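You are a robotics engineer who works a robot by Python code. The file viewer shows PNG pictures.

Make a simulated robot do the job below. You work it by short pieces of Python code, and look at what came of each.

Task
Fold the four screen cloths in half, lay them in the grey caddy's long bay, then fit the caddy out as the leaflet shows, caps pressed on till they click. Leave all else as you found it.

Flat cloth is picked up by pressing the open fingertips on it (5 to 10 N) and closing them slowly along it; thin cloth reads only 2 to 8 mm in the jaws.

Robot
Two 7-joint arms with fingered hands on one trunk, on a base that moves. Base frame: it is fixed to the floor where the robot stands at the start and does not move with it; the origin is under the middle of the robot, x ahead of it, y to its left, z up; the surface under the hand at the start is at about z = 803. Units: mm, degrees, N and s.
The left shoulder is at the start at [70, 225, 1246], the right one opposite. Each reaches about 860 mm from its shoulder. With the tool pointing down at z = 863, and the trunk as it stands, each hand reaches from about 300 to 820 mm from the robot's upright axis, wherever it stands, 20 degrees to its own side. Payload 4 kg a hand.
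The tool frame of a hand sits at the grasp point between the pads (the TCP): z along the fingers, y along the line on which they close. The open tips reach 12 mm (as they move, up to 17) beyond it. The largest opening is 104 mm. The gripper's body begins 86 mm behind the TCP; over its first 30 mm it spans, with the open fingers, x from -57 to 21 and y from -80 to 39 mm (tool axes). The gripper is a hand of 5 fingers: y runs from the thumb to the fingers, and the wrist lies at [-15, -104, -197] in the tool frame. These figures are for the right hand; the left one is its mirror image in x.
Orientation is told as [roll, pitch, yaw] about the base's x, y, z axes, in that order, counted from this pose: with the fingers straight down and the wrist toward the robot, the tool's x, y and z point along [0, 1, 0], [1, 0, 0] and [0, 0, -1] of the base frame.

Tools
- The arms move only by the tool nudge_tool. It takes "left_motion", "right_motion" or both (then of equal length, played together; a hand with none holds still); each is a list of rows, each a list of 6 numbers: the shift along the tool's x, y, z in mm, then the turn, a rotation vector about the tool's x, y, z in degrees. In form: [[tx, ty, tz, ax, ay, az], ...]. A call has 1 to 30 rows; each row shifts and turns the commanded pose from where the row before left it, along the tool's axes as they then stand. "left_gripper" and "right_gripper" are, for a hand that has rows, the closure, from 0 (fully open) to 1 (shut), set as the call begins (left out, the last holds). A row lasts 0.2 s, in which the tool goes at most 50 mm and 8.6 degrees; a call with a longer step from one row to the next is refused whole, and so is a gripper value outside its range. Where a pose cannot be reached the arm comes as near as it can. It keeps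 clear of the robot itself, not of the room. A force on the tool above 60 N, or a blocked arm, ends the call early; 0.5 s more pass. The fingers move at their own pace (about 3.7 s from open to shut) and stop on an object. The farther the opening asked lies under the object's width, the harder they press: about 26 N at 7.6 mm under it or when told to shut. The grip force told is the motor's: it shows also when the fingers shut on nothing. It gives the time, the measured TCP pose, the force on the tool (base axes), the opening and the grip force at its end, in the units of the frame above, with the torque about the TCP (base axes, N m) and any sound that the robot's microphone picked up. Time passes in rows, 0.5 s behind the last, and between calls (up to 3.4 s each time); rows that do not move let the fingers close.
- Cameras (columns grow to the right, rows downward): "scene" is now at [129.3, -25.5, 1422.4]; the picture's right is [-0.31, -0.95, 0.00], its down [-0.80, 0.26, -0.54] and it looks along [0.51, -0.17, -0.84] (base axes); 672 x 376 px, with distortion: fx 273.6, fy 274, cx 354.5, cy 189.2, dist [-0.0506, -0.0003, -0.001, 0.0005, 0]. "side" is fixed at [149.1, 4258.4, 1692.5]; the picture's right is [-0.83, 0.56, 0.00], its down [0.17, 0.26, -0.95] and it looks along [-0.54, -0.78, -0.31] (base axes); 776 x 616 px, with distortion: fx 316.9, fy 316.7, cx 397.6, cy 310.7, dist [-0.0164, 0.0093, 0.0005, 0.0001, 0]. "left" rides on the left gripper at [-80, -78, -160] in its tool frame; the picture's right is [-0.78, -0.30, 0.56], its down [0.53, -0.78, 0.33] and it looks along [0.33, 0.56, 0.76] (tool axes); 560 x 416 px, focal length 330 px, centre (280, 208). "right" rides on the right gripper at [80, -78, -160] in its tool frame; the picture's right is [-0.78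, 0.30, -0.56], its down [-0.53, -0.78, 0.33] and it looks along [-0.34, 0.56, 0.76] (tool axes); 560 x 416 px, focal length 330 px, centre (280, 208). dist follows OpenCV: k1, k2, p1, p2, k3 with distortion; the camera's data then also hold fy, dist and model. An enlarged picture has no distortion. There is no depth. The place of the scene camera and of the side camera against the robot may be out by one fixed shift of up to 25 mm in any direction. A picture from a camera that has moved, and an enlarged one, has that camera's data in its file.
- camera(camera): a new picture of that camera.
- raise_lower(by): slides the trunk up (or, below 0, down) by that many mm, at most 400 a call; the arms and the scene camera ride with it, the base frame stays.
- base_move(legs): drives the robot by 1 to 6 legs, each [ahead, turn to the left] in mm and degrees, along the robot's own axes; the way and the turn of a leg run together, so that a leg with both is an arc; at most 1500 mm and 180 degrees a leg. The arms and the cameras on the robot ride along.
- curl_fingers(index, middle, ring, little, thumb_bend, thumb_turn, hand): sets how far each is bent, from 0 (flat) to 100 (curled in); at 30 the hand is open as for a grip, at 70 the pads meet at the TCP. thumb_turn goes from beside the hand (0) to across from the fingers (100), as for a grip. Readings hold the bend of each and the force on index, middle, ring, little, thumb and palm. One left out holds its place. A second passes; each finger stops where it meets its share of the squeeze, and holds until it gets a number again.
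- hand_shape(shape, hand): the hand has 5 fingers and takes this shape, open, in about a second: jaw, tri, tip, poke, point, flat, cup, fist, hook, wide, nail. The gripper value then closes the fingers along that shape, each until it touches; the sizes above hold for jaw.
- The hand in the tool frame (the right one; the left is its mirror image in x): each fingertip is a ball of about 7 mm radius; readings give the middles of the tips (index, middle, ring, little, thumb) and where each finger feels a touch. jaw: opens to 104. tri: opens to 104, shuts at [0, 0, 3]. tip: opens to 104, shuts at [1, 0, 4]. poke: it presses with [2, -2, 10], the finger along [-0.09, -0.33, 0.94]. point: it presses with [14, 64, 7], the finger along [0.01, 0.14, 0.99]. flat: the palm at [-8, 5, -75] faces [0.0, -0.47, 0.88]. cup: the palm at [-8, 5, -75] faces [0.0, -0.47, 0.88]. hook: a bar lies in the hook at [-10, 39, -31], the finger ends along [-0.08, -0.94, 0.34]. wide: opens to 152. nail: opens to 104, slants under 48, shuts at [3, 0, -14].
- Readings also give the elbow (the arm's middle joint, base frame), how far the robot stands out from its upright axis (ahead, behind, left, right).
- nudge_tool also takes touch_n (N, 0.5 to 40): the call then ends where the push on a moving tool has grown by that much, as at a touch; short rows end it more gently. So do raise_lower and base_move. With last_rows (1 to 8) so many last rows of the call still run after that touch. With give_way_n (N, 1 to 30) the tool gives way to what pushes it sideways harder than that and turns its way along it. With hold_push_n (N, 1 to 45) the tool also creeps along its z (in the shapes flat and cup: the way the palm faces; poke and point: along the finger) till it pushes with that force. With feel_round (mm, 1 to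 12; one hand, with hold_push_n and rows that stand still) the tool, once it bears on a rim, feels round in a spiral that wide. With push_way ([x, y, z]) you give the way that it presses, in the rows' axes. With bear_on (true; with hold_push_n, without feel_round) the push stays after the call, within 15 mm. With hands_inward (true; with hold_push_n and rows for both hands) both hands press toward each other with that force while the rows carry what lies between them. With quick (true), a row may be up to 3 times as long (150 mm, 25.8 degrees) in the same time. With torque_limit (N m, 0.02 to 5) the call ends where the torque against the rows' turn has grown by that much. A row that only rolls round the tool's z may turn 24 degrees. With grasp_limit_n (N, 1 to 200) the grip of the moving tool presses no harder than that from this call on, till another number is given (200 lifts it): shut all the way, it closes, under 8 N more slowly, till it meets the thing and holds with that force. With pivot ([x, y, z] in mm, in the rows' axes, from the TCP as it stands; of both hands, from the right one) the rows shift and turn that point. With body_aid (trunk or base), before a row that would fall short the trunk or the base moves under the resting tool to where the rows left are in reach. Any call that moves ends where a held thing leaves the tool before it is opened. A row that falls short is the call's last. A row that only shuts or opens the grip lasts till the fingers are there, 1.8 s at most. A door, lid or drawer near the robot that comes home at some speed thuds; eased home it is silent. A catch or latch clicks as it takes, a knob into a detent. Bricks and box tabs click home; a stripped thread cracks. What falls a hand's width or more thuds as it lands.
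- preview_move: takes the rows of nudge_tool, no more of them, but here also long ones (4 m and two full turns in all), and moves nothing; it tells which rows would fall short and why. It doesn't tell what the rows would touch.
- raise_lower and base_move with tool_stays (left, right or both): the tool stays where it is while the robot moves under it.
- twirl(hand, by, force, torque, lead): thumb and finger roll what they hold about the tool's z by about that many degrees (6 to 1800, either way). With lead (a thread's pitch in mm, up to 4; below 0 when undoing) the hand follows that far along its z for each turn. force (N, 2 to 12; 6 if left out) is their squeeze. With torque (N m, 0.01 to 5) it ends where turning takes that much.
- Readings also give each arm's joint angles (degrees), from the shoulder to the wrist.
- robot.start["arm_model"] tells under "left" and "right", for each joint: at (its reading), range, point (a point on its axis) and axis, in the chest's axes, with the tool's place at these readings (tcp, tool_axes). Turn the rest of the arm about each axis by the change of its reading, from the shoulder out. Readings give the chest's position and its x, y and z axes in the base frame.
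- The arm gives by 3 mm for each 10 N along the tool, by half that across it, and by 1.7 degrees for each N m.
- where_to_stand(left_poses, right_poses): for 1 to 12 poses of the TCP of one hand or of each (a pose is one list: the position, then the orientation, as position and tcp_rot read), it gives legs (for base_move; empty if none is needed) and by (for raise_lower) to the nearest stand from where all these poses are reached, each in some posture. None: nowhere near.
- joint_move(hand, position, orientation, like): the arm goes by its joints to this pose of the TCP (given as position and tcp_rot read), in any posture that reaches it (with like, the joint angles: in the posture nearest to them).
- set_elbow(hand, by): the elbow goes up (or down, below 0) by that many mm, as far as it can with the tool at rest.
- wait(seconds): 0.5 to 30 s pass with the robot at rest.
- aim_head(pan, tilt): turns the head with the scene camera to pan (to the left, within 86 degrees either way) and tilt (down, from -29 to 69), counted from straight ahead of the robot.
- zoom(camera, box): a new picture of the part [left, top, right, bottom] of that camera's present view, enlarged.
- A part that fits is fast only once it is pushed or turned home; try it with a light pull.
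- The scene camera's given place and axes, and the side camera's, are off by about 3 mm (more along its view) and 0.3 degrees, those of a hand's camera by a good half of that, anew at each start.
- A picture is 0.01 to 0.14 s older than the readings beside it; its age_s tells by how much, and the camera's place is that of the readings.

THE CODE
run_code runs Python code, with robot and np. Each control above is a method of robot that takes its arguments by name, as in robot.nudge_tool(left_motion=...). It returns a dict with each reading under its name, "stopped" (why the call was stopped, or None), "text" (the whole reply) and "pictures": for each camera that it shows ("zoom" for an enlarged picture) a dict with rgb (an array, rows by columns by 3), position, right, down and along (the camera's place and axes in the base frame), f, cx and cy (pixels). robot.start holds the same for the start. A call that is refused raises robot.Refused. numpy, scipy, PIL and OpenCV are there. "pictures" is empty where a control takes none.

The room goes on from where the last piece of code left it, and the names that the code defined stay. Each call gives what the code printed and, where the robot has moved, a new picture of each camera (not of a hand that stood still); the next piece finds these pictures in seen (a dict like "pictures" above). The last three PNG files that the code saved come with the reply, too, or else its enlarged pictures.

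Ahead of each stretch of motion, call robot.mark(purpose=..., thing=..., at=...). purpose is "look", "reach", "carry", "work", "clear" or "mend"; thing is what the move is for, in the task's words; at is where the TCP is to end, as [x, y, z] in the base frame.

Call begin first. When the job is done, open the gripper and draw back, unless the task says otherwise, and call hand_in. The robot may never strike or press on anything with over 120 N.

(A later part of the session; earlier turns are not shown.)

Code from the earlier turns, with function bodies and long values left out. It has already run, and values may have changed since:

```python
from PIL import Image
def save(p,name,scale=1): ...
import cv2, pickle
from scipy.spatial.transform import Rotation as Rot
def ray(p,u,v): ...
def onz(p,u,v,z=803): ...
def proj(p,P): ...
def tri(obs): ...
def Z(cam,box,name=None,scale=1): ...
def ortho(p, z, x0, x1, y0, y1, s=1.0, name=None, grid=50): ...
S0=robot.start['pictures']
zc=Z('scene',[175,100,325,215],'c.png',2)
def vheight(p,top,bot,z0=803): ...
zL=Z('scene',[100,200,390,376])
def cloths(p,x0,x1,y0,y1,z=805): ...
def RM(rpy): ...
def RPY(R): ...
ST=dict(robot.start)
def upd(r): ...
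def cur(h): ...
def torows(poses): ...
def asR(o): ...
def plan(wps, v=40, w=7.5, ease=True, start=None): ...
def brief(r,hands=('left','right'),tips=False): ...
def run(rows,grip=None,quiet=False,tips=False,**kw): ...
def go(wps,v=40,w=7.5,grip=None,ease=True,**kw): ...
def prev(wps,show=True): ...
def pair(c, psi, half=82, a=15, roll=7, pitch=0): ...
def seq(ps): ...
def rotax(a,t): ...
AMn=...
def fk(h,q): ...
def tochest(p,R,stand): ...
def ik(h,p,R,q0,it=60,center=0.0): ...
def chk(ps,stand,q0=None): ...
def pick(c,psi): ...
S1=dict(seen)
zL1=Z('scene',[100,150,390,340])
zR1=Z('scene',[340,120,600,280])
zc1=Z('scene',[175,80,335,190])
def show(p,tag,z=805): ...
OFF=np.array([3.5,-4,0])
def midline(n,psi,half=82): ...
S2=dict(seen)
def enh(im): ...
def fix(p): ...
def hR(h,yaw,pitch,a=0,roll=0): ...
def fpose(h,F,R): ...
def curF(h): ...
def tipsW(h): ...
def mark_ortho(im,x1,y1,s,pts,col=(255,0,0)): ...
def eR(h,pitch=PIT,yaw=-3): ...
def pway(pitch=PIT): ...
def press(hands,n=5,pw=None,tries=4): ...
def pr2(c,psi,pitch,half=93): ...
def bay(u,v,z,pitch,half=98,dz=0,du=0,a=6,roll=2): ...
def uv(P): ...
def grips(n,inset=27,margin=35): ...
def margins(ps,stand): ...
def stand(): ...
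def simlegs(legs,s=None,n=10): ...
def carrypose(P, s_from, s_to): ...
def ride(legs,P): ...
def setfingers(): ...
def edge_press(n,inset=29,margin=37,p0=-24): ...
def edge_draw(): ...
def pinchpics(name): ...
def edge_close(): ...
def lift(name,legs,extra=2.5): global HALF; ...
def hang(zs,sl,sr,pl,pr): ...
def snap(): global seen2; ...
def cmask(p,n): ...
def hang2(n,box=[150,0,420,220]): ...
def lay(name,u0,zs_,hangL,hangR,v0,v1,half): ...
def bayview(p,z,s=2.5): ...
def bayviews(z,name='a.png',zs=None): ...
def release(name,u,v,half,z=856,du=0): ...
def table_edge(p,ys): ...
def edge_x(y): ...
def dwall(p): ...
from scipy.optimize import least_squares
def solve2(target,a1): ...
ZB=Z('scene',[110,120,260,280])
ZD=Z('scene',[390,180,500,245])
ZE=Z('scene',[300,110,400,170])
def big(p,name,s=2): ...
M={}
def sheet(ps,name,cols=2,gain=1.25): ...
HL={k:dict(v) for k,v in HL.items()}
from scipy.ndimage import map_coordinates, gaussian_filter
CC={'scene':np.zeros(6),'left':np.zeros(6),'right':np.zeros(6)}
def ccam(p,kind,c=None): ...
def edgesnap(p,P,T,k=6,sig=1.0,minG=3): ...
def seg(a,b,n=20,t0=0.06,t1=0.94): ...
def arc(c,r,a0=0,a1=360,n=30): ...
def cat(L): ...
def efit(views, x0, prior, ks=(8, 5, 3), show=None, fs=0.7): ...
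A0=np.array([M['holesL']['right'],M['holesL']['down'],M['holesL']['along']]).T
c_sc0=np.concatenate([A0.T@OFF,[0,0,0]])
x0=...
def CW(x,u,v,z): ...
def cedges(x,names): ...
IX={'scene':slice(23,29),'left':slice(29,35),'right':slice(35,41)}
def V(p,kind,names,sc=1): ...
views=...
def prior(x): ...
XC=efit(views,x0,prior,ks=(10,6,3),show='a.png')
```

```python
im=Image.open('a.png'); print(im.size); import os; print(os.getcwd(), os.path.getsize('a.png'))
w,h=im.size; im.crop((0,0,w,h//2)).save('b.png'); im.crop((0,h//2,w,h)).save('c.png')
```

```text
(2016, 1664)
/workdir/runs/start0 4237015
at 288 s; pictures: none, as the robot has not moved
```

View /workdir/runs/start0/b.png

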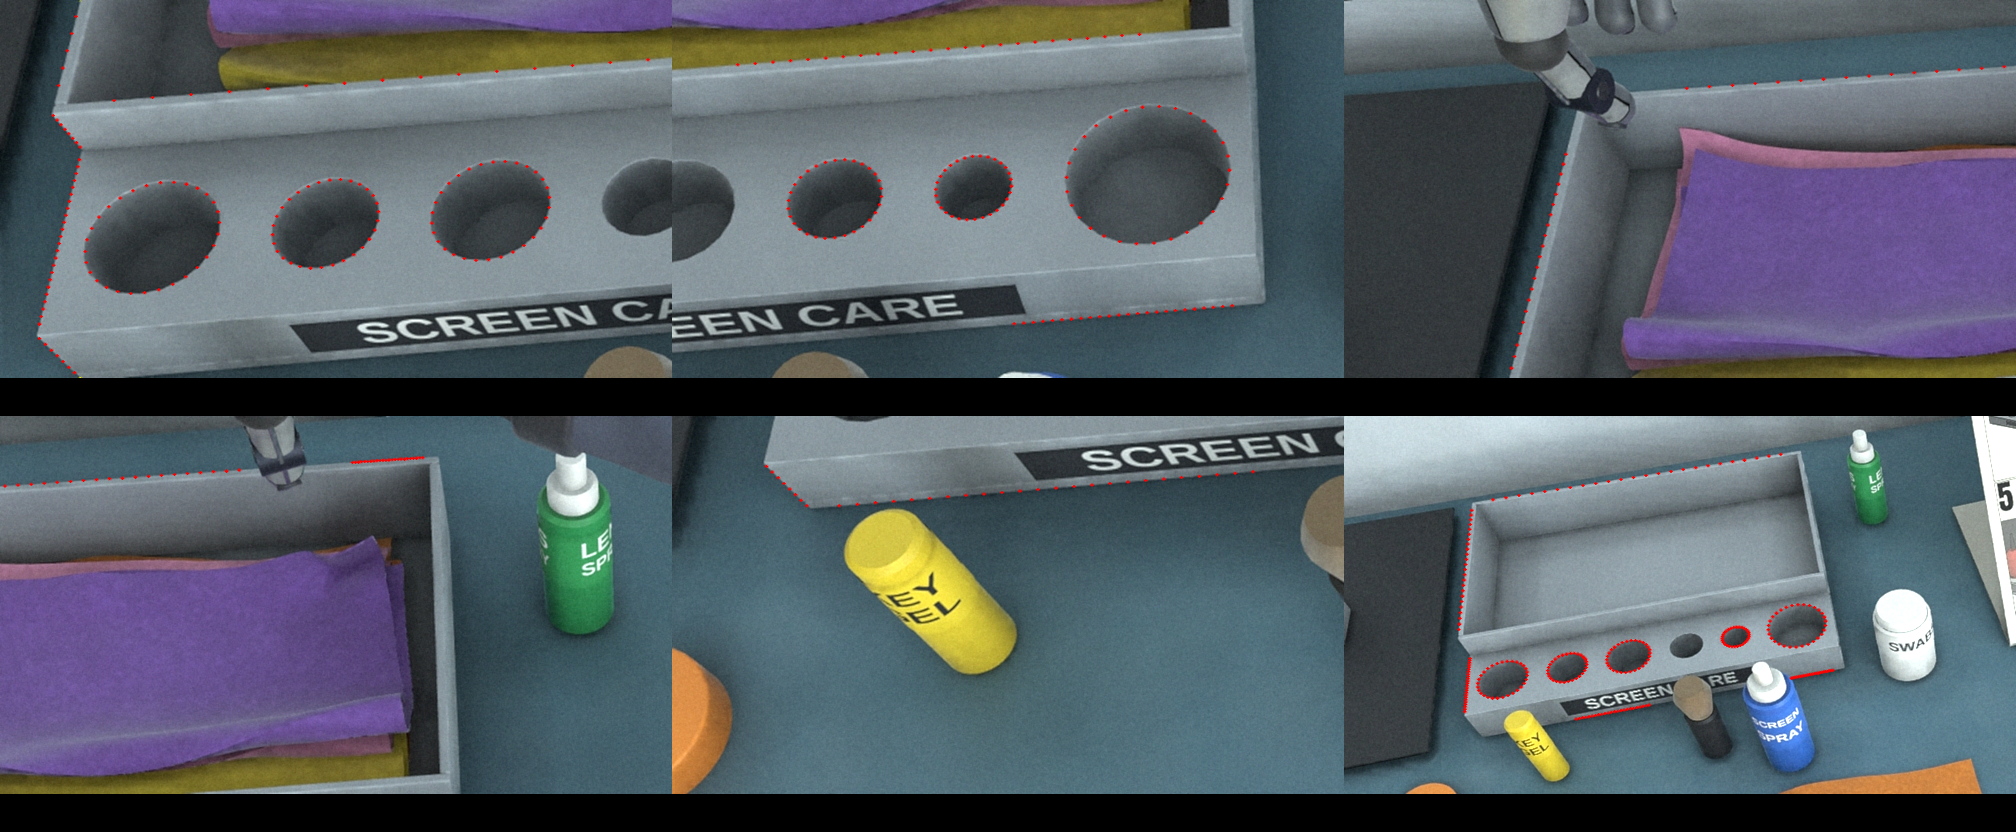

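View /workdir/runs/start0/c.png

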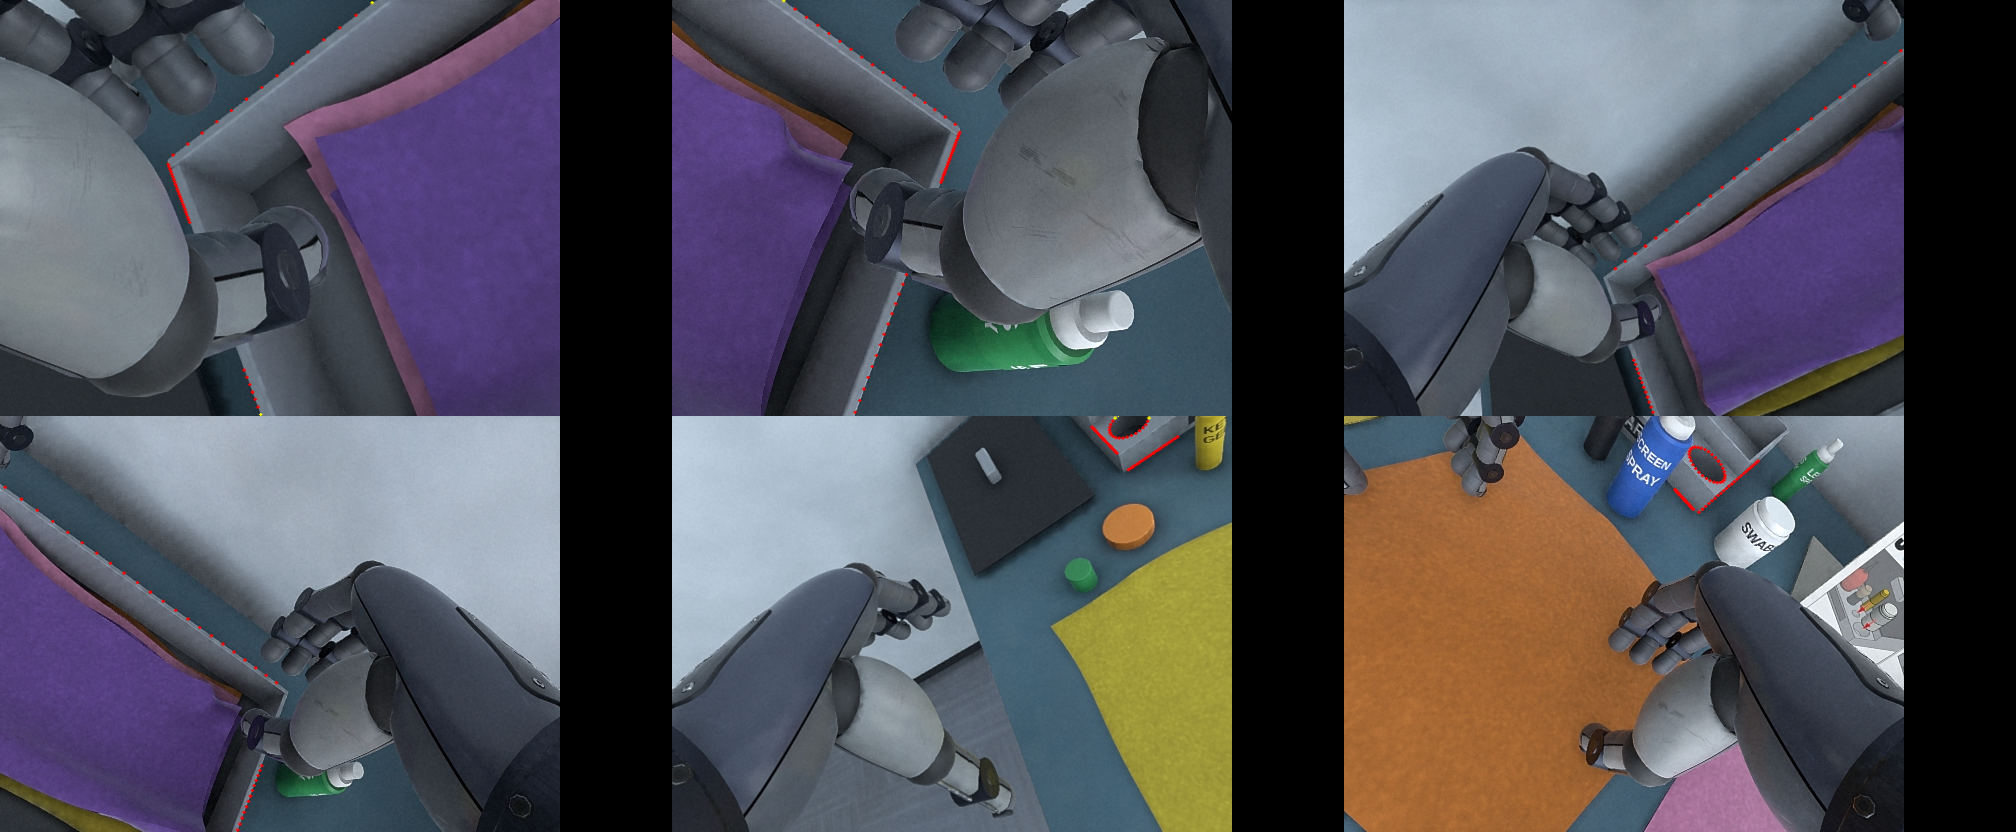

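```python
views2=views+[V(M['holesR'],'scene',[('bright',0.01,0.2)]),V(M['rimR'],'scene',[('bright',0.3,0.95)]),V(M['jar'],'scene',[('bright',0.01,0.25),'h5']),V(zc1,'scene',[('bright',0.02,0.95)],0.7)]
XC=efit(views2,XC,prior,ks=(5,3))
print(XC[:10],'\n',XC[10:16],XC[16:23],'\n',XC[23:29],c_sc0,XC[29:35],XC[35:41])
for k in IX: CC[k]=XC[IX[k]].copy()
HOLE=[CW(XC,XC[9],XC[10+i],XC[8]) for i in range(6)]; print(np.array(HOLE))
sc_=lambda p: ccam(p,'scene'); lc_=lambda p: ccam(p,'left'); rc_=lambda p: ccam(p,'right')
# cover first guesses
for nm,obs in [('NL',[(sc_(ZB),375/2,491/2),(lc_(S0['left']),304,157)]),('NR',[(sc_(M['coverN']),532,216),(lc_(S0['left']),421,78)]),('FL',[(sc_(ZB),541/2,82/2),(lc_(S0['left']),256,46)]),
  ('hNL',[(sc_(M['cover']),216,226),(lc_(S0['left']),312,59)])]: print(nm,*tri(obs))
big(S0['left'],'a.png',2); sheet([zc,zL,zc1,zL1],'b.png')
```

```text
[ 725.3   101.86   -3.56  152.3    86.78  -86.78 -153.39  852.67  832.52 -121.66] 
 [ 124.27   72.18   22.09  -26.1   -67.76 -120.56] [19.82 15.86 17.88 13.97 11.42 24.8   3.08] 
 [ 2.63 -1.62  3.52 -0.09 -0.14 -0.19] [ 3.39 -3.44  2.22  0.    0.    0.  ] [-1.2   2.18 -0.15 -0.35 -0.05  0.29] [-2.74 -0.51  0.18  0.01 -0.01  0.  ]
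[[611.58 233.43 832.52]
 [608.35 181.45 832.52]
 [605.25 131.45 832.52]
 [602.26  83.35 832.52]
 [599.67  41.78 832.52]
 [596.4  -10.92 832.52]]
NL [580.16 470.57 816.48] [0.1, 0.1]
NR [576.29 302.86 810.58] [0.3, 0.3]
FL [893.57 465.85 800.36] [3.6, 3.6]
hNL [704.88 391.55 832.3 ] [1.4, 1.4]
at 288 s; pictures: a.png, b.png
```

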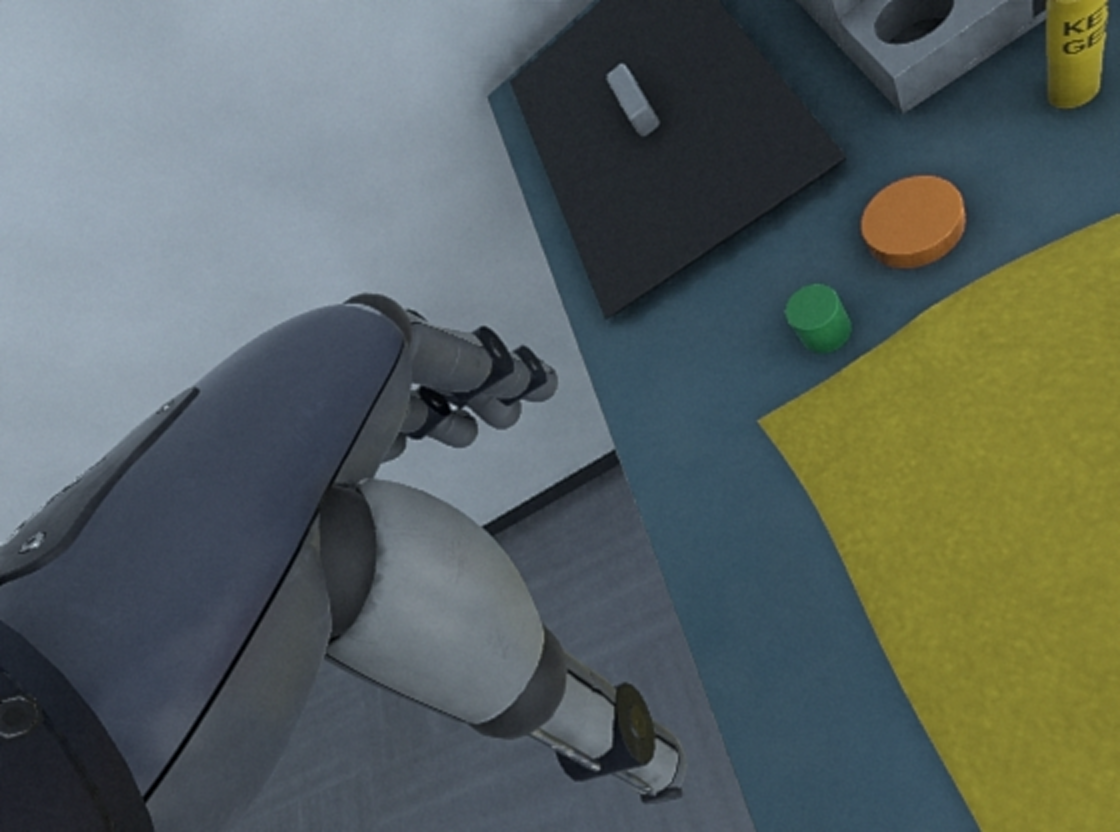

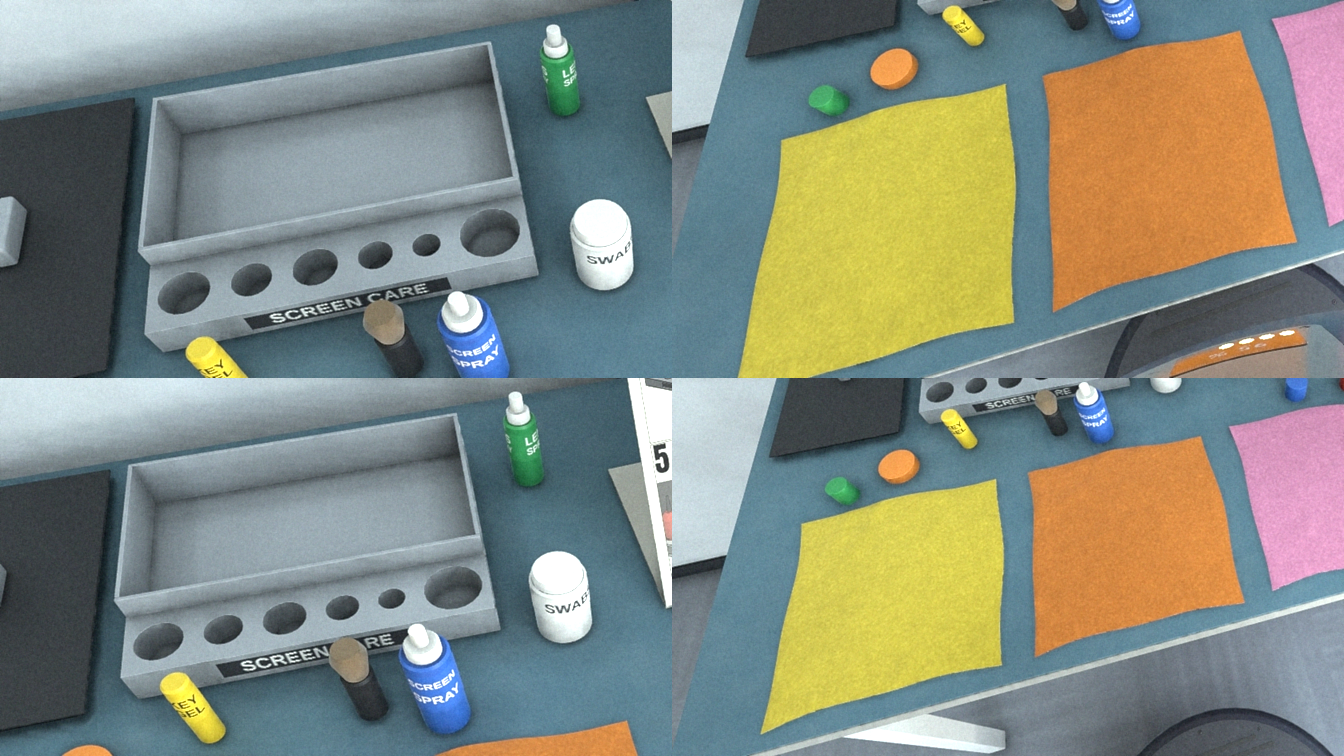

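```python
def vedges(x,names):
    L,W,zt,t,hl,hw,hz=x[3:10]; C=lambda *a: CW(x,*a); o=[]; zb=zt-t; zh=zt+hz; r=0.8
    D={'left':((-L,W,zt),(L,W,zt)),'far':((L,W,zt),(L,-W,zt)),'rightT':((-L,-W,zt),(L,-W,zt)),'rightB':((-L,-W,zb),(L,-W,zb)),'nearB':((-L,W,zb),(-L,-W,zb)),'nearT':((-L,W,zt),(-L,-W,zt)),'leftB':((-L,W,zb),(L,W,zb)),'farB':((L,W,zb),(L,-W,zb)),
       'hleft':((-hl,hw-r,zh-r),(hl,hw-r,zh-r)),'hrightT':((-hl,-hw+r/3,zh-r),(hl,-hw+r/3,zh-r)),'hfar':((hl-r,hw,zh-r),(hl-r,-hw,zh-r)),'hrightB':((-hl,-hw+r,zt+r),(hl,-hw+r,zt+r)),'hnearB':((-hl+r,hw,zt+r),(-hl+r,-hw,zt+r)),'hv1':((-hl+r,hw-r,zt),(-hl+r,hw-r,zh)),'hv2':((hl-r,-hw+r,zt),(hl-r,-hw+r,zh))}
    for n in names:
        tt=(0.2,0.8) if n[0]=='h' else (0.06,0.94)
        if isinstance(n,tuple): n,*tt=n
        o.append(seg(C(*D[n][0]),C(*D[n][1]),8 if n[0]=='h' else 20,*tt))
    return cat(o)
def V2(p,kind,fm,sc=1):
    edgesnap(p,np.array([[700,0,800.]]),np.array([[1.,0,0]])); q=ccam(p,kind)
    return (lambda x:q,fm,sc)
E=lambda names: (lambda x: vedges(x,names))
hs=['hleft','hfar','hrightB','hnearB','hv1','hv2']
vw=[V2(ZB,'scene',E(['left',('far',0.05,0.55),('rightB',0.05,0.8),'nearB']+hs),0.6),V2(M['cover'],'scene',E(hs+['rightB']),1.2),V2(M['coverN'],'scene',E([('nearB',0.35,0.95),'rightB'])),V2(zc,'scene',E(['far','rightB']),0.7),
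    V2(S0['left'],'left',E(['left','rightT','nearB',('far',0.05,0.5),'hleft','hrightT','hfar','hnearB']),0.5),V2(zL1,'scene',E(['left','nearB','rightB']),0.6)]
v0=np.array([729,385,0,152.3,86.8,812,3,25,8,22.])
XV=efit(vw,v0,lambda x: np.array([(x[6]-3)/0.2]),ks=(14,8,5,3),show='a.png'); print(XV)
im=Image.open('a.png'); im.resize((im.size[0]*3//4,im.size[1]*3//4)).save('a.png')
```

```text
128 med 0.18 | 60 med 0.36 | 27 med 0.29 | 33 med 0.60 | 95 med 0.27 | 35 med 0.21 | 
[728.72 379.95  -3.16 151.94  86.73 813.91   1.03  29.88   8.04  21.92]
at 288 s; pictures: a.png
```

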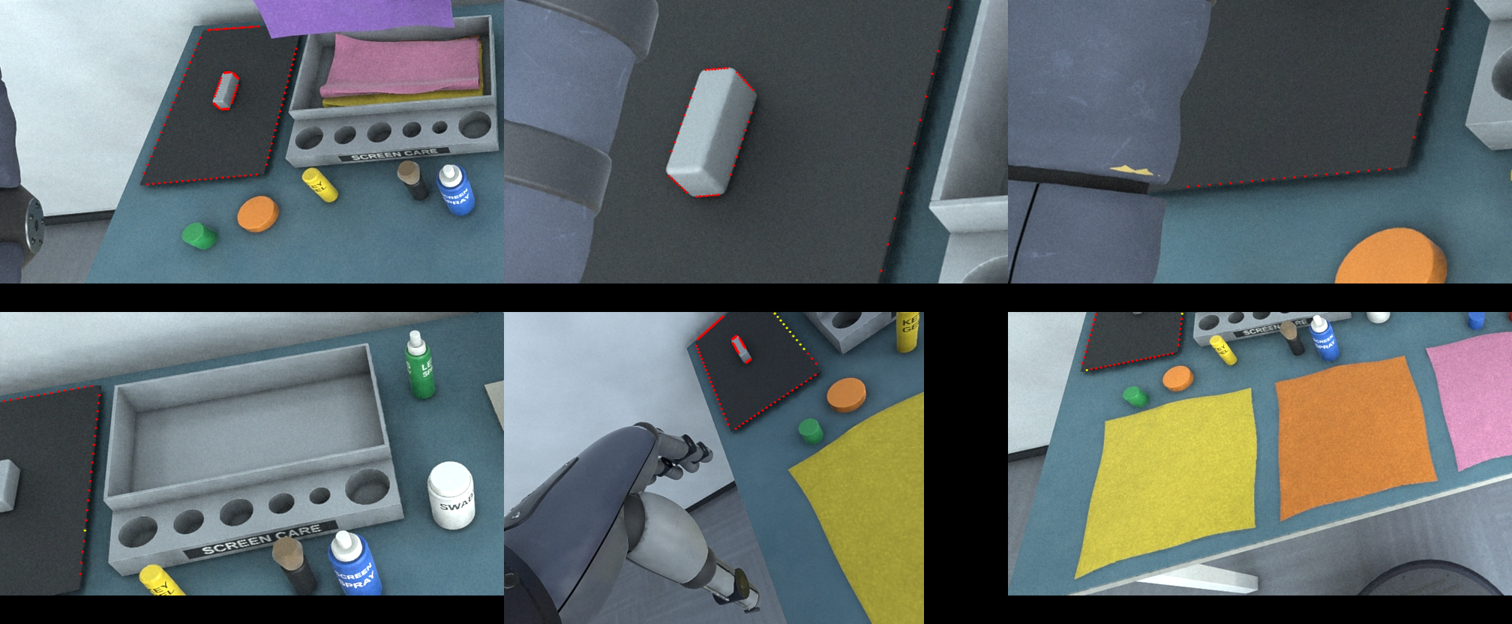

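```python
def rev(p,c,parts):
    # parts: ('near'|'far'|'full',r,z[,span]) or ('side',r,z0,z1[,which])
    d=np.array(p['position'])[:2]-c[:2]; a=np.degrees(np.arctan2(d[1],d[0])); D=np.linalg.norm(d); o=[]
    for q in parts:
        if q[0]=='side':
            b=np.degrees(np.arccos(min(1,q[1]/D)))
            for s in (q[4] if len(q)>4 else (1,-1)):
                w=np.radians(a+s*b); xy=c[:2]+q[1]*np.array([np.cos(w),np.sin(w)]); o.append(seg([*xy,q[2]],[*xy,q[3]],10,0.05,0.95))
        elif q[0]=='arc': o.append(arc([*c[:2],q[2]],q[1],a+q[3],a+q[4],14))
        else:
            sp=q[3] if len(q)>3 else 70
            a0,a1={'near':(a-sp,a+sp),'far':(a+180-sp,a+180+sp),'full':(0,345)}[q[0]]; o.append(arc([*c[:2],q[2]],q[1],a0,a1,24 if q[0]=='full' else 14))
    return cat(o)
def fitrev(pics,x0,parts,ks=(14,8,4),show=None,prior=lambda x: np.zeros(0)):
    vw=[]
    for p,kind,sc in pics:
        q=ccam(p,kind); vw.append(V2(p,kind,(lambda q: (lambda x: rev(q,x[:2],parts(x))))(q),sc))
    return efit(vw,x0,prior,ks=ks,show=show)
def guess(p,base,top,kind='scene'):
    q=ccam(p,kind); B=onz(q,*base,803); o,d=ray(q,*top); t=((B[:2]-o[:2])@d[:2])/(d[:2]@d[:2]); return B[:2],(o+t*d)[2]
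for nm,p,b,t in [('gcap',M['capsL'],(192,280),(131,255)),('ocap',M['capsL'],(437,180),(420,162)),('gel',M['gel'],(306,223),(208,124)),('brush',M['blue'],(243,215),(172,96)),('blue',M['blue'],(442,265),(373,100)),('jar',M['jar'],(340,262),(335,147)),('green',M['green'],(347,280),(335,85)),('bcap',M['right'],(135,282),(155,236)),('blower',M['right'],(440,268),(540,143))]:
    print(nm,guess(p,b,t))
```

```text
gcap (array([488.64, 368.15]), np.float64(829.2025370508777))
ocap (array([509.91, 301.3 ]), np.float64(814.7980204136339))
gel (array([528.12, 206.99]), np.float64(870.1801480544815))
brush (array([511.68,  77.23]), np.float64(880.6254149935093))
blue (array([486.78,  20.26]), np.float64(908.8772321677131))
jar (array([553.91, -96.46]), np.float64(869.5935872165959))
green (array([ 750.06, -108.73]), np.float64(896.6318007892007))
bcap (array([ 467.73, -283.26]), np.float64(833.0511470345107))
blower (array([ 457.87, -375.14]), np.float64(882.2424250868803))
at 288 s; pictures: none, as the robot has not moved
```

```python
IT={}; ov=[]
def doit(n,pics,x0,parts,ks=(12,7,4)):
    IT[n]=fitrev(pics,x0,parts,ks=ks,show='t.png'); print(n,IT[n]); ov.append(np.array(Image.open('t.png'))[:378,:672])
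cyl=lambda x:[('near',x[2],803),('side',x[2],805,x[3]-2),('far',x[2]-0.3,x[3])]
doit('gcap',[(M['capsL'],'scene',1),(S0['left'],'left',0.3)],[488.6,368.1,14.5,829],cyl)
doit('ocap',[(M['capsL'],'scene',1),(S0['left'],'left',0.3)],[509.9,301.3,24,815],cyl)
doit('bcap',[(M['right'],'scene',1),(S0['right'],'right',0.3)],[467.7,-283.3,17.5,833],cyl)
doit('gel',[(M['gel'],'scene',1),(zc1,'scene',0.5)],[528.1,207,10.5,870,9],lambda x:[('near',x[2],803),('side',x[2],805,858),('far',x[4],x[3],50)])
doit('brush',[(M['blue'],'scene',1),(zc1,'scene',0.5)],[511.7,77.2,12.5,881,11],lambda x:[('near',x[2],803),('side',x[2],805,838),('far',x[4],x[3],40)],ks=(8,5,3))
doit('blue',[(M['blue'],'scene',1),(zc1,'scene',0.5)],[486.8,20.3,18.5,909,5.5,12.5,886],lambda x:[('near',x[2],803),('side',x[2],805,870),('far',x[4],x[3],40),('near',x[5],x[6],85)],ks=(10,6,3))
doit('jar',[(M['jar'],'scene',1),(zc1,'scene',0.5),(S0['right'],'right',0.4)],[553.9,-96.5,23.5,869,19],lambda x:[('near',x[2],803),('side',x[2],805,850),('far',x[4],x[3],60)])
doit('green',[(ZE,'scene',1),(zc1,'scene',0.5),(M['hr'],'right',1)],[750,-108.7,14.5,897,5.5,10,875],lambda x:[('near',x[2],803),('side',x[2],805,860),('far',x[4],x[3],60),('near',x[5],x[6],70)],ks=(8,5,3))
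doit('blower',[(ZD,'scene',1),(zR1,'scene',0.4)],[457.9,-375.1,16.5],lambda x:[('near',x[2],803),('side',x[2],805,822)],ks=(10,6,3))
sheet(ov[:4],'a.png',gain=1); sheet(ov[4:8],'b.png',gain=1); sheet([ov[8],zR1],'c.png',gain=1)
```

```text
48 med 0.34 | 48 med 0.42 | 
gcap [486.73 366.7   13.39 833.08]
48 med 0.18 | 48 med 0.28 | 
ocap [511.05 299.98  23.91 816.93]
48 med 0.32 | 48 med 0.98 | 
bcap [ 468.8  -282.44   16.53  832.3 ]
48 med 0.19 | 48 med 0.13 | 
gel [527.58 206.23  10.64 869.3   10.53]
46 med 0.54 | 47 med 0.19 | 
brush [511.06  77.48  12.5  886.88   8.08]
62 med 0.29 | 62 med 0.23 | 
blue [486.63  20.04  19.22 909.35   6.    13.53 885.99]
48 med 0.60 | 48 med 0.32 | 48 med 0.78 | 
jar [554.49 -96.65  24.19 868.94  20.27]
61 med 0.56 | 60 med 0.36 | 47 med 0.37 | 
green [ 749.57 -108.77   14.72  896.7     5.41   10.53  872.86]
34 med 0.25 | 34 med 0.27 | 
blower [ 457.59 -372.53   17.17]
at 288 s; pictures: a.png, b.png, c.png
```

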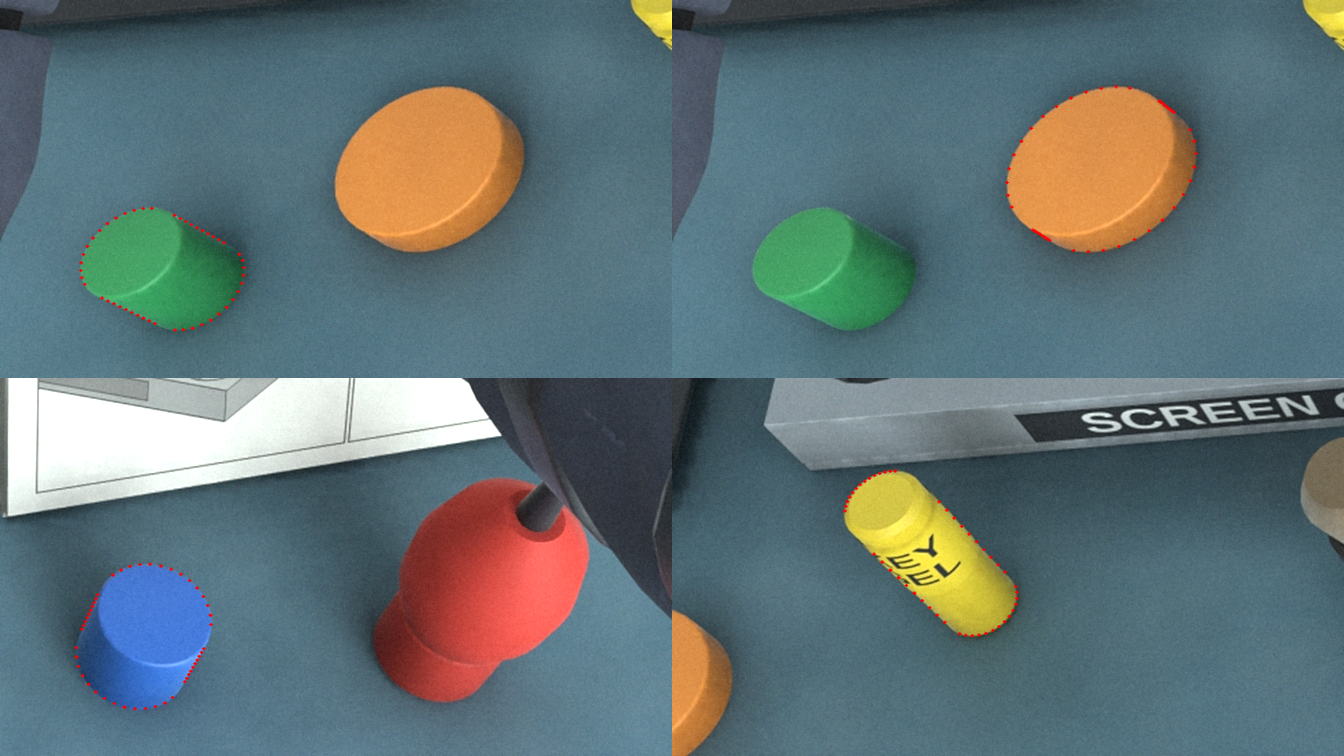

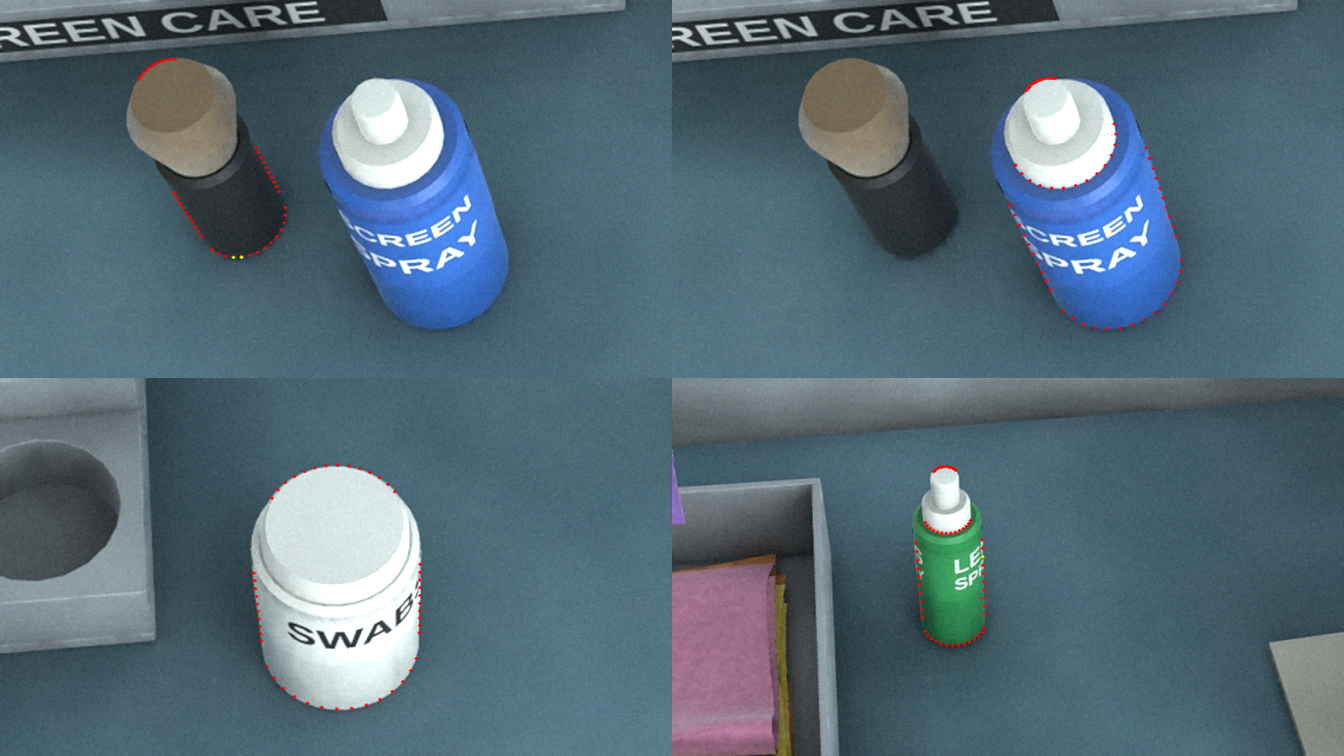

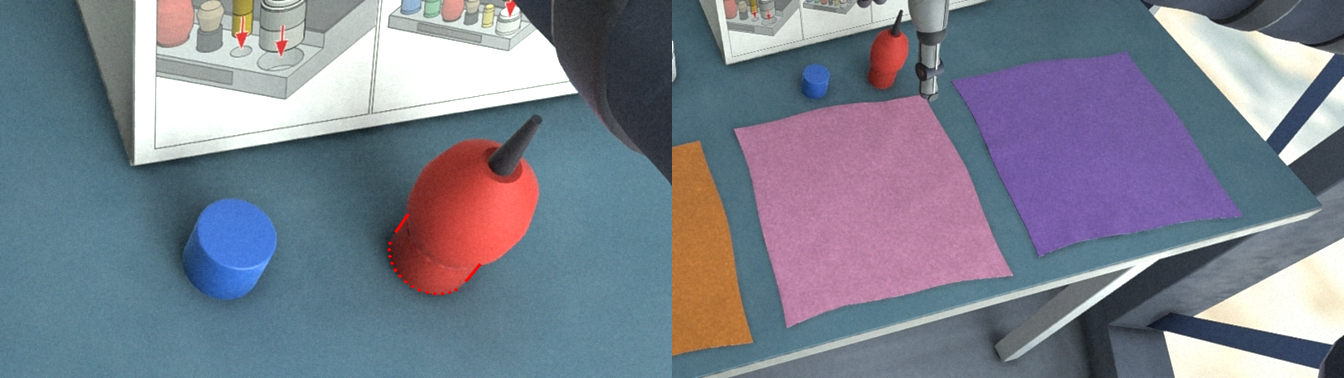

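```python
zsd=Z('side',[80,200,260,380],'a.png'); 
for nm,P in [('axis1245',(77,-55,1245)),('axis803',(77,-55,803)),('edge',(167,-55,803)),('axis0',(77,-55,0))]: print(nm,proj(zsd,P))
zlf=Z('scene',[370,60,500,220],'b.png')
for h in ('left','right'): print(h,AMn[h]['rg'].tolist())
print(ST['left_joint angles'],ST['right_joint angles'],ST['left_elbow'],ST['right_elbow'],ST['stands out'])
```

```text
axis1245 [[447.27 171.8 ]]
axis803 [[473.79 301.68]]
edge [[442.75 305.29]]
axis0 [[517.26 514.64]]
left [[-66.0, 170.0], [-23.0, 147.0], [-147.0, 147.0], [2.0, 144.0], [-164.0, 164.0], [-115.0, 115.0], [-172.0, 172.0]]
right [[-66.0, 170.0], [-23.0, 147.0], [-147.0, 147.0], [2.0, 144.0], [-164.0, 164.0], [-115.0, 115.0], [-172.0, 172.0]]
[47.3, 14.0, -28.4, 71.1, 30.2, -67.2, 3.6] [58.7, 14.6, -62.8, 77.8, 20.5, -76.7, 61.4] [348.0, 286.0, 1038.0] [469.0, -289.0, 1084.0] [770.0, 270.0, 370.0, 370.0]
at 288 s; pictures: a.png, b.png
```

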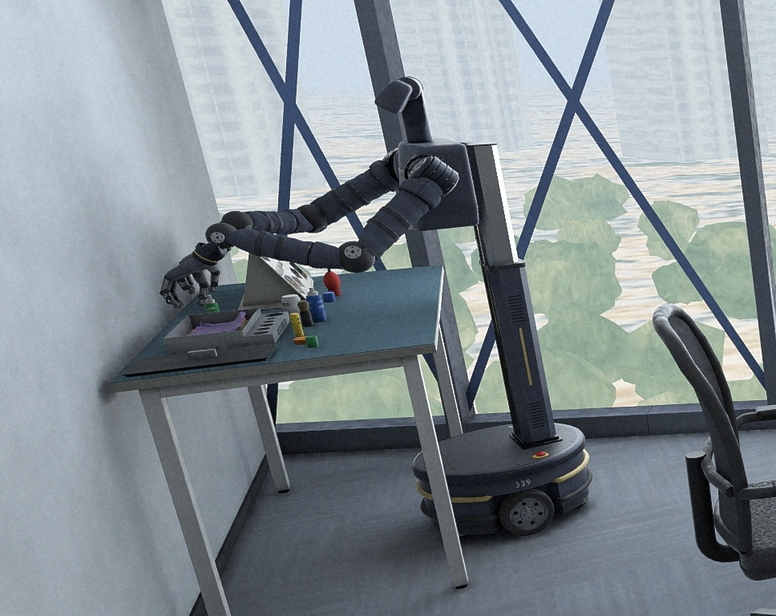

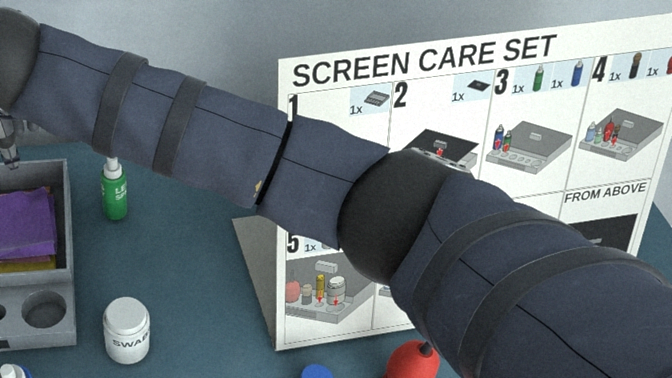

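```python
def RY(yaw,lean=0):
    R=RM([0,0,yaw]); return R@Rot.from_euler('y',lean,degrees=True).as_matrix()
for l in (20,-20): print(l,RY(-93,l)[:,2])
def KP(lean):
  return {'left':[((729,380,900),RY(-70,lean)),((729,380,828),RY(-93,lean)),((710,240,920),RY(-48,lean)),((725,102,868),RY(-3.6,lean)),((487,20,875),RY(-25)),((612,233,880),RY(-4)),((487,367,823),RY(0)),((608,181,895),RY(-10)),((511,300,812),RY(0)),((596,-11,873),RY(-20))],
    'right':[((750,-109,862),RY(-4)),((608,181,868),RY(15)),((458,-372,865),RY(0)),((605,131,870),RY(10)),((511,77,845),RY(10)),((602,83,850),RY(0)),((528,206,862),RY(25)),((600,42,866),RY(0)),((554,-97,866),RY(0)),((596,-11,870),RY(0)),((469,-282,823),RY(0)),((612,233,908),RY(25))]}
def scan(st,K):
    for h in K:
        q=np.array(ST[h+'_joint angles']); w=[]
        for p,R in K[h]:
            pp,RR=tochest(p,R,st); q,e,pts=ik(h,pp,RR,q,center=0.1); mg=np.minimum(q-AMn[h]['rg'][:,0],AMn[h]['rg'][:,1]-q)
            w.append('%3d/%d%s'%(mg.min(),mg.argmin()+1,'!' if e>2 else ' '))
        print('   ',h[0],' '.join(w))
for legs,zc,lean in [([[70,-12]],1245,0),([[70,-12]],1170,0),([[70,-12]],1170,15),([[100,-14]],1170,0),([[100,-8]],1170,0),([[70,-12]],1170,-15),([[0,30],[100,-40]],1170,0),([[0,30],[100,-40]],1245,0)]:
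    s=simlegs(legs)[-1]; print(legs,s,zc,lean); scan((*s,zc),KP(lean))
```

```text
20 [ 0.34 -0.02 -0.94]
-20 [-0.34  0.02 -0.94]
[[70, -12]] [147.79 -51.48  -3.28] 1245 0
    l  29/6   12/4!  48/6   39/6    4/4   20/4   21/4   16/4   18/4   22/4 
    r  38/2    3/2    4/4   11/2   19/6   16/2    3/2   20/6   20/6   20/6    7/4    0/2!
[[70, -12]] [147.79 -51.48  -3.28] 1170 0
    l  25/6   18/6   46/4   35/4    0/4!  13/4   12/4   10/4    8/4   16/4 
    r  32/6    4/2    0/4!  11/2   17/6   16/2    1/2   21/6   15/4   23/6    0/4!   0/2!
[[70, -12]] [147.79 -51.48  -3.28] 1170 15
    l  37/6   29/6   35/4   21/6    0/4!  13/4   12/4   10/4    8/4   16/4 
    r  32/6    4/2    0/4!  11/2   17/6   16/2    1/2   21/6   15/4   23/6    0/4!   0/2!
[[100, -14]] [177.71 -51.81  -5.28] 1170 0
    l  27/6   21/6   38/4   27/4    0/4!   7/4    9/4    3/4    4/4    9/4 
    r  29/6    1/2    0/4!   9/2   14/6   13/2    0/2!  18/6   12/4   21/6    0/4!   0/2!
[[100, -8]] [177.58 -46.58   0.72] 1170 0
    l  26/6   20/6   42/4   32/4    0/4!  10/4    9/4    7/4    5/4   14/4 
    r  27/6    9/2    0/4!  16/2   13/6   19/6    5/2   18/6    7/4   20/6    0/4!   2/2 
[[70, -12]] [147.79 -51.48  -3.28] 1170 -15
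    l  12/6    6/6!  38/6   36/4    0/4!  13/4   12/4   10/4    8/4   16/4 
    r  32/6    4/2    0/4!  11/2   17/6   16/2    1/2   21/6   15/4   23/6    0/4!   0/2!
[[0, 30], [100, -40]] [170.82 -23.35  -1.28] 1170 0
    l  28/6   22/6   40/4   33/4    0/4!   9/4    7/4    7/4    3/4   16/4 
    r  30/6   11/2    0/4!  18/2   14/6   20/6    7/2   20/6    7/4   21/6    0/4!   4/2 
[[0, 30], [100, -40]] [170.82 -23.35  -1.28] 1245 0
    l  32/6   25/6   44/4   38/6    4/4   15/4   16/4   13/4   14/4   22/4 
    r  37/6   11/2    4/4   18/2   15/6   18/6    9/2   16/6   15/4   16/6    5/4    4/2
at 288 s; pictures: none, as the robot has not moved
```

```python
for legs,zc,lean in [([[0.01,0]],1245,30),([[0.01,0]],1120,30),([[0.01,0]],1300,40),([[40,0]],1245,25),([[40,0]],1150,25),([[60,-4]],1245,20),([[60,-4]],1300,20),([[60,-4]],1150,10),([[90,0]],1150,10),([[90,0]],1320,20),([[110,0]],1150,0),([[120,0]],1245,10)]:
    s=simlegs(legs)[-1]; print(legs,s,zc,lean); scan((*s,zc),KP(lean))
```

```text
[[0.01, 0]] [ 78.01 -54.8    8.72] 1245 30
    l  50/4   12/4!  52/2   22/2   22/4   42/4   35/4   39/4   34/4   38/2 
    r  43/6   15/2    8/4   23/2   22/6   27/6   15/2   25/6   24/4   25/6   10/4    9/2 
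[[0.01, 0]] [ 78.01 -54.8    8.72] 1120 30
    l  42/6   26/4   46/6   22/6   13/4   35/4   23/4   33/4   21/4   37/6 
    r  31/6   17/2    0/4!  25/2   22/6   27/6   15/2   26/6   15/4   26/6    0/4!  11/2 
[[0.01, 0]] [ 78.01 -54.8    8.72] 1300 40
    l  51/4   12/4!  45/2   13/2   29/4   48/4   43/4   45/4   42/4   34/2 
    r  45/2   13/2   16/4   21/2   29/6   25/2   13/2   30/6   31/6   30/6   19/4    6/2 
[[40, 0]] [117.54 -48.74   8.72] 1245 25
    l  48/6   14/4   49/4   26/2   16/4   34/4   28/4   31/4   27/4   37/6 
    r  39/6   17/2    4/4   24/2   17/6   21/6   15/2   20/6   18/4   20/6    6/4   11/2 
[[40, 0]] [117.54 -48.74   8.72] 1150 25
    l  41/6   32/6   45/4   21/6    8/4   27/4   18/4   25/4   16/4   31/4 
    r  30/6   18/2    0/4!  23/6   18/6   23/6   15/2   22/6    9/4   23/6    0/4!  12/2 
[[60, -4]] [137.58 -47.78   4.72] 1245 20
    l  45/6   33/4   44/4   29/6   10/4   26/4   24/4   24/4   22/4   31/4 
    r  38/6   13/2    3/4   20/2   16/6   20/6   11/2   18/6   18/4   19/6    5/4    6/2 
[[60, -4]] [137.58 -47.78   4.72] 1300 20
    l  49/6    0/4!   0/1!   0/1!   0/1!   0/1!   0/1!   0/1!   0/1!   0/1!
    r  44/6   11/2   11/4   19/2   25/6   22/2   10/2   25/6   25/4   25/6   15/4    5/2 
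[[60, -4]] [137.58 -47.78   4.72] 1150 10
    l  30/6   23/6   47/4   29/6    2/4   20/4   13/4   17/4   10/4   23/4 
    r  29/6   14/2    0/4!  21/2   17/6   23/6   10/2   22/6    9/4   22/6    0/4!   7/2 
[[90, 0]] [166.96 -41.16   8.72] 1150 10
    l  31/6   25/6   43/4   28/6    0/4   16/4   11/4   14/4    7/4   22/4 
    r  25/6   19/2    0/4!  19/6   14/6   20/6   13/2   19/6    1/4   18/4    0/4!  13/2 
[[90, 0]] [166.96 -41.16   8.72] 1320 20
    l  50/6   15/4   48/4   26/2   20/4   33/4   33/4   29/4   32/4   37/2 
    r  43/6   17/2   13/4   23/2   26/6   24/2   14/2   25/6   21/4   27/6   16/4   10/2 
[[110, 0]] [186.73 -38.12   8.72] 1150 0
    l  24/6   19/6   46/4   35/6    0/4!  12/4    8/4   11/4    4/4   18/4 
    r  24/6   18/2    0/4!  17/6   13/6   19/6   12/2   18/6    0/4!  15/4    0/4!  13/2 
[[120, 0]] [196.61 -36.61   8.72] 1245 10
    l  38/6   30/6   40/4   30/6    6/4   18/4   18/4   15/4   15/4   24/4 
    r  32/6   18/2    0/4   16/6    9/6   12/6   13/2   11/6    6/4   17/6    0/4    9/2
at 288 s; pictures: none, as the robot has not moved
```

```python
q=sc_(zlf); print('BL',onz(q,276,349,803),'back',onz(q,233,219,803))
big(S0['scene'],'a.png',2)
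def profile(p,kind,c,rings,name=None):
    q=ccam(p,kind); im=np.ascontiguousarray(np.clip(p['rgb']*1.2,0,255).astype(np.uint8)); im=cv2.resize(im,None,fx=2,fy=2,interpolation=cv2.INTER_CUBIC)
    for r,z in rings: cv2.polylines(im,[((proj(q,arc([*c[:2],z],r,n=60)[0])+0.25)*2*8).astype(np.int32)],True,(255,255,0),1,cv2.LINE_AA,3)
    if name: Image.fromarray(im).save(name)
    return im
# blower: largest radius whose ring stays inside the red outline, at each height
def redmask(p):
    r=p['rgb'].astype(float); return ((r[...,0]>1.6*r[...,1])&(r[...,0]>60)).astype(np.uint8)
for p,k in ((ZD,'scene'),(zR1,'scene')):
    m=redmask(p); m=cv2.morphologyEx(m,cv2.MORPH_CLOSE,np.ones((25,25),np.uint8)) if p is ZD else m; qq=ccam(p,k); o=[]
    for z in range(805,892,5):
        best=0
        for r in np.arange(3,30,0.25):
            u=np.round(proj(qq,arc([*IT['blower'][:2],z],r,n=72)[0])).astype(int)
            if m[u[:,1],u[:,0]].mean()>0.93: best=r
        o.append((z,float(best)))
    print(o)
print(guess(ZD,(425,255),(537,118)))
profile(ZD,'scene',IT['blower'],[(17,803),(17,828),(22,855),(7,882)],'b.png');
```

```text
BL [ 522.63 -258.67  803.  ] back [ 713.19 -254.65  803.  ]
[(805, 16.75), (810, 17.0), (815, 17.25), (820, 17.25), (825, 17.75), (830, 18.75), (835, 20.25), (840, 21.25), (845, 21.75), (850, 22.25), (855, 22.5), (860, 21.75), (865, 20.5), (870, 19.25), (875, 16.0), (880, 9.5), (885, 4.5), (890, 0.0)]
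[(805, 16.75), (810, 17.0), (815, 16.75), (820, 16.75), (825, 17.0), (830, 17.75), (835, 19.5), (840, 20.75), (845, 21.5), (850, 22.0), (855, 22.0), (860, 21.5), (865, 20.25), (870, 18.75), (875, 9.5), (880, 3.25), (885, 0.0), (890, 0.0)]
(array([ 458.62, -371.  ]), np.float64(922.5918740051211))
at 288 s; pictures: a.png, b.png
```

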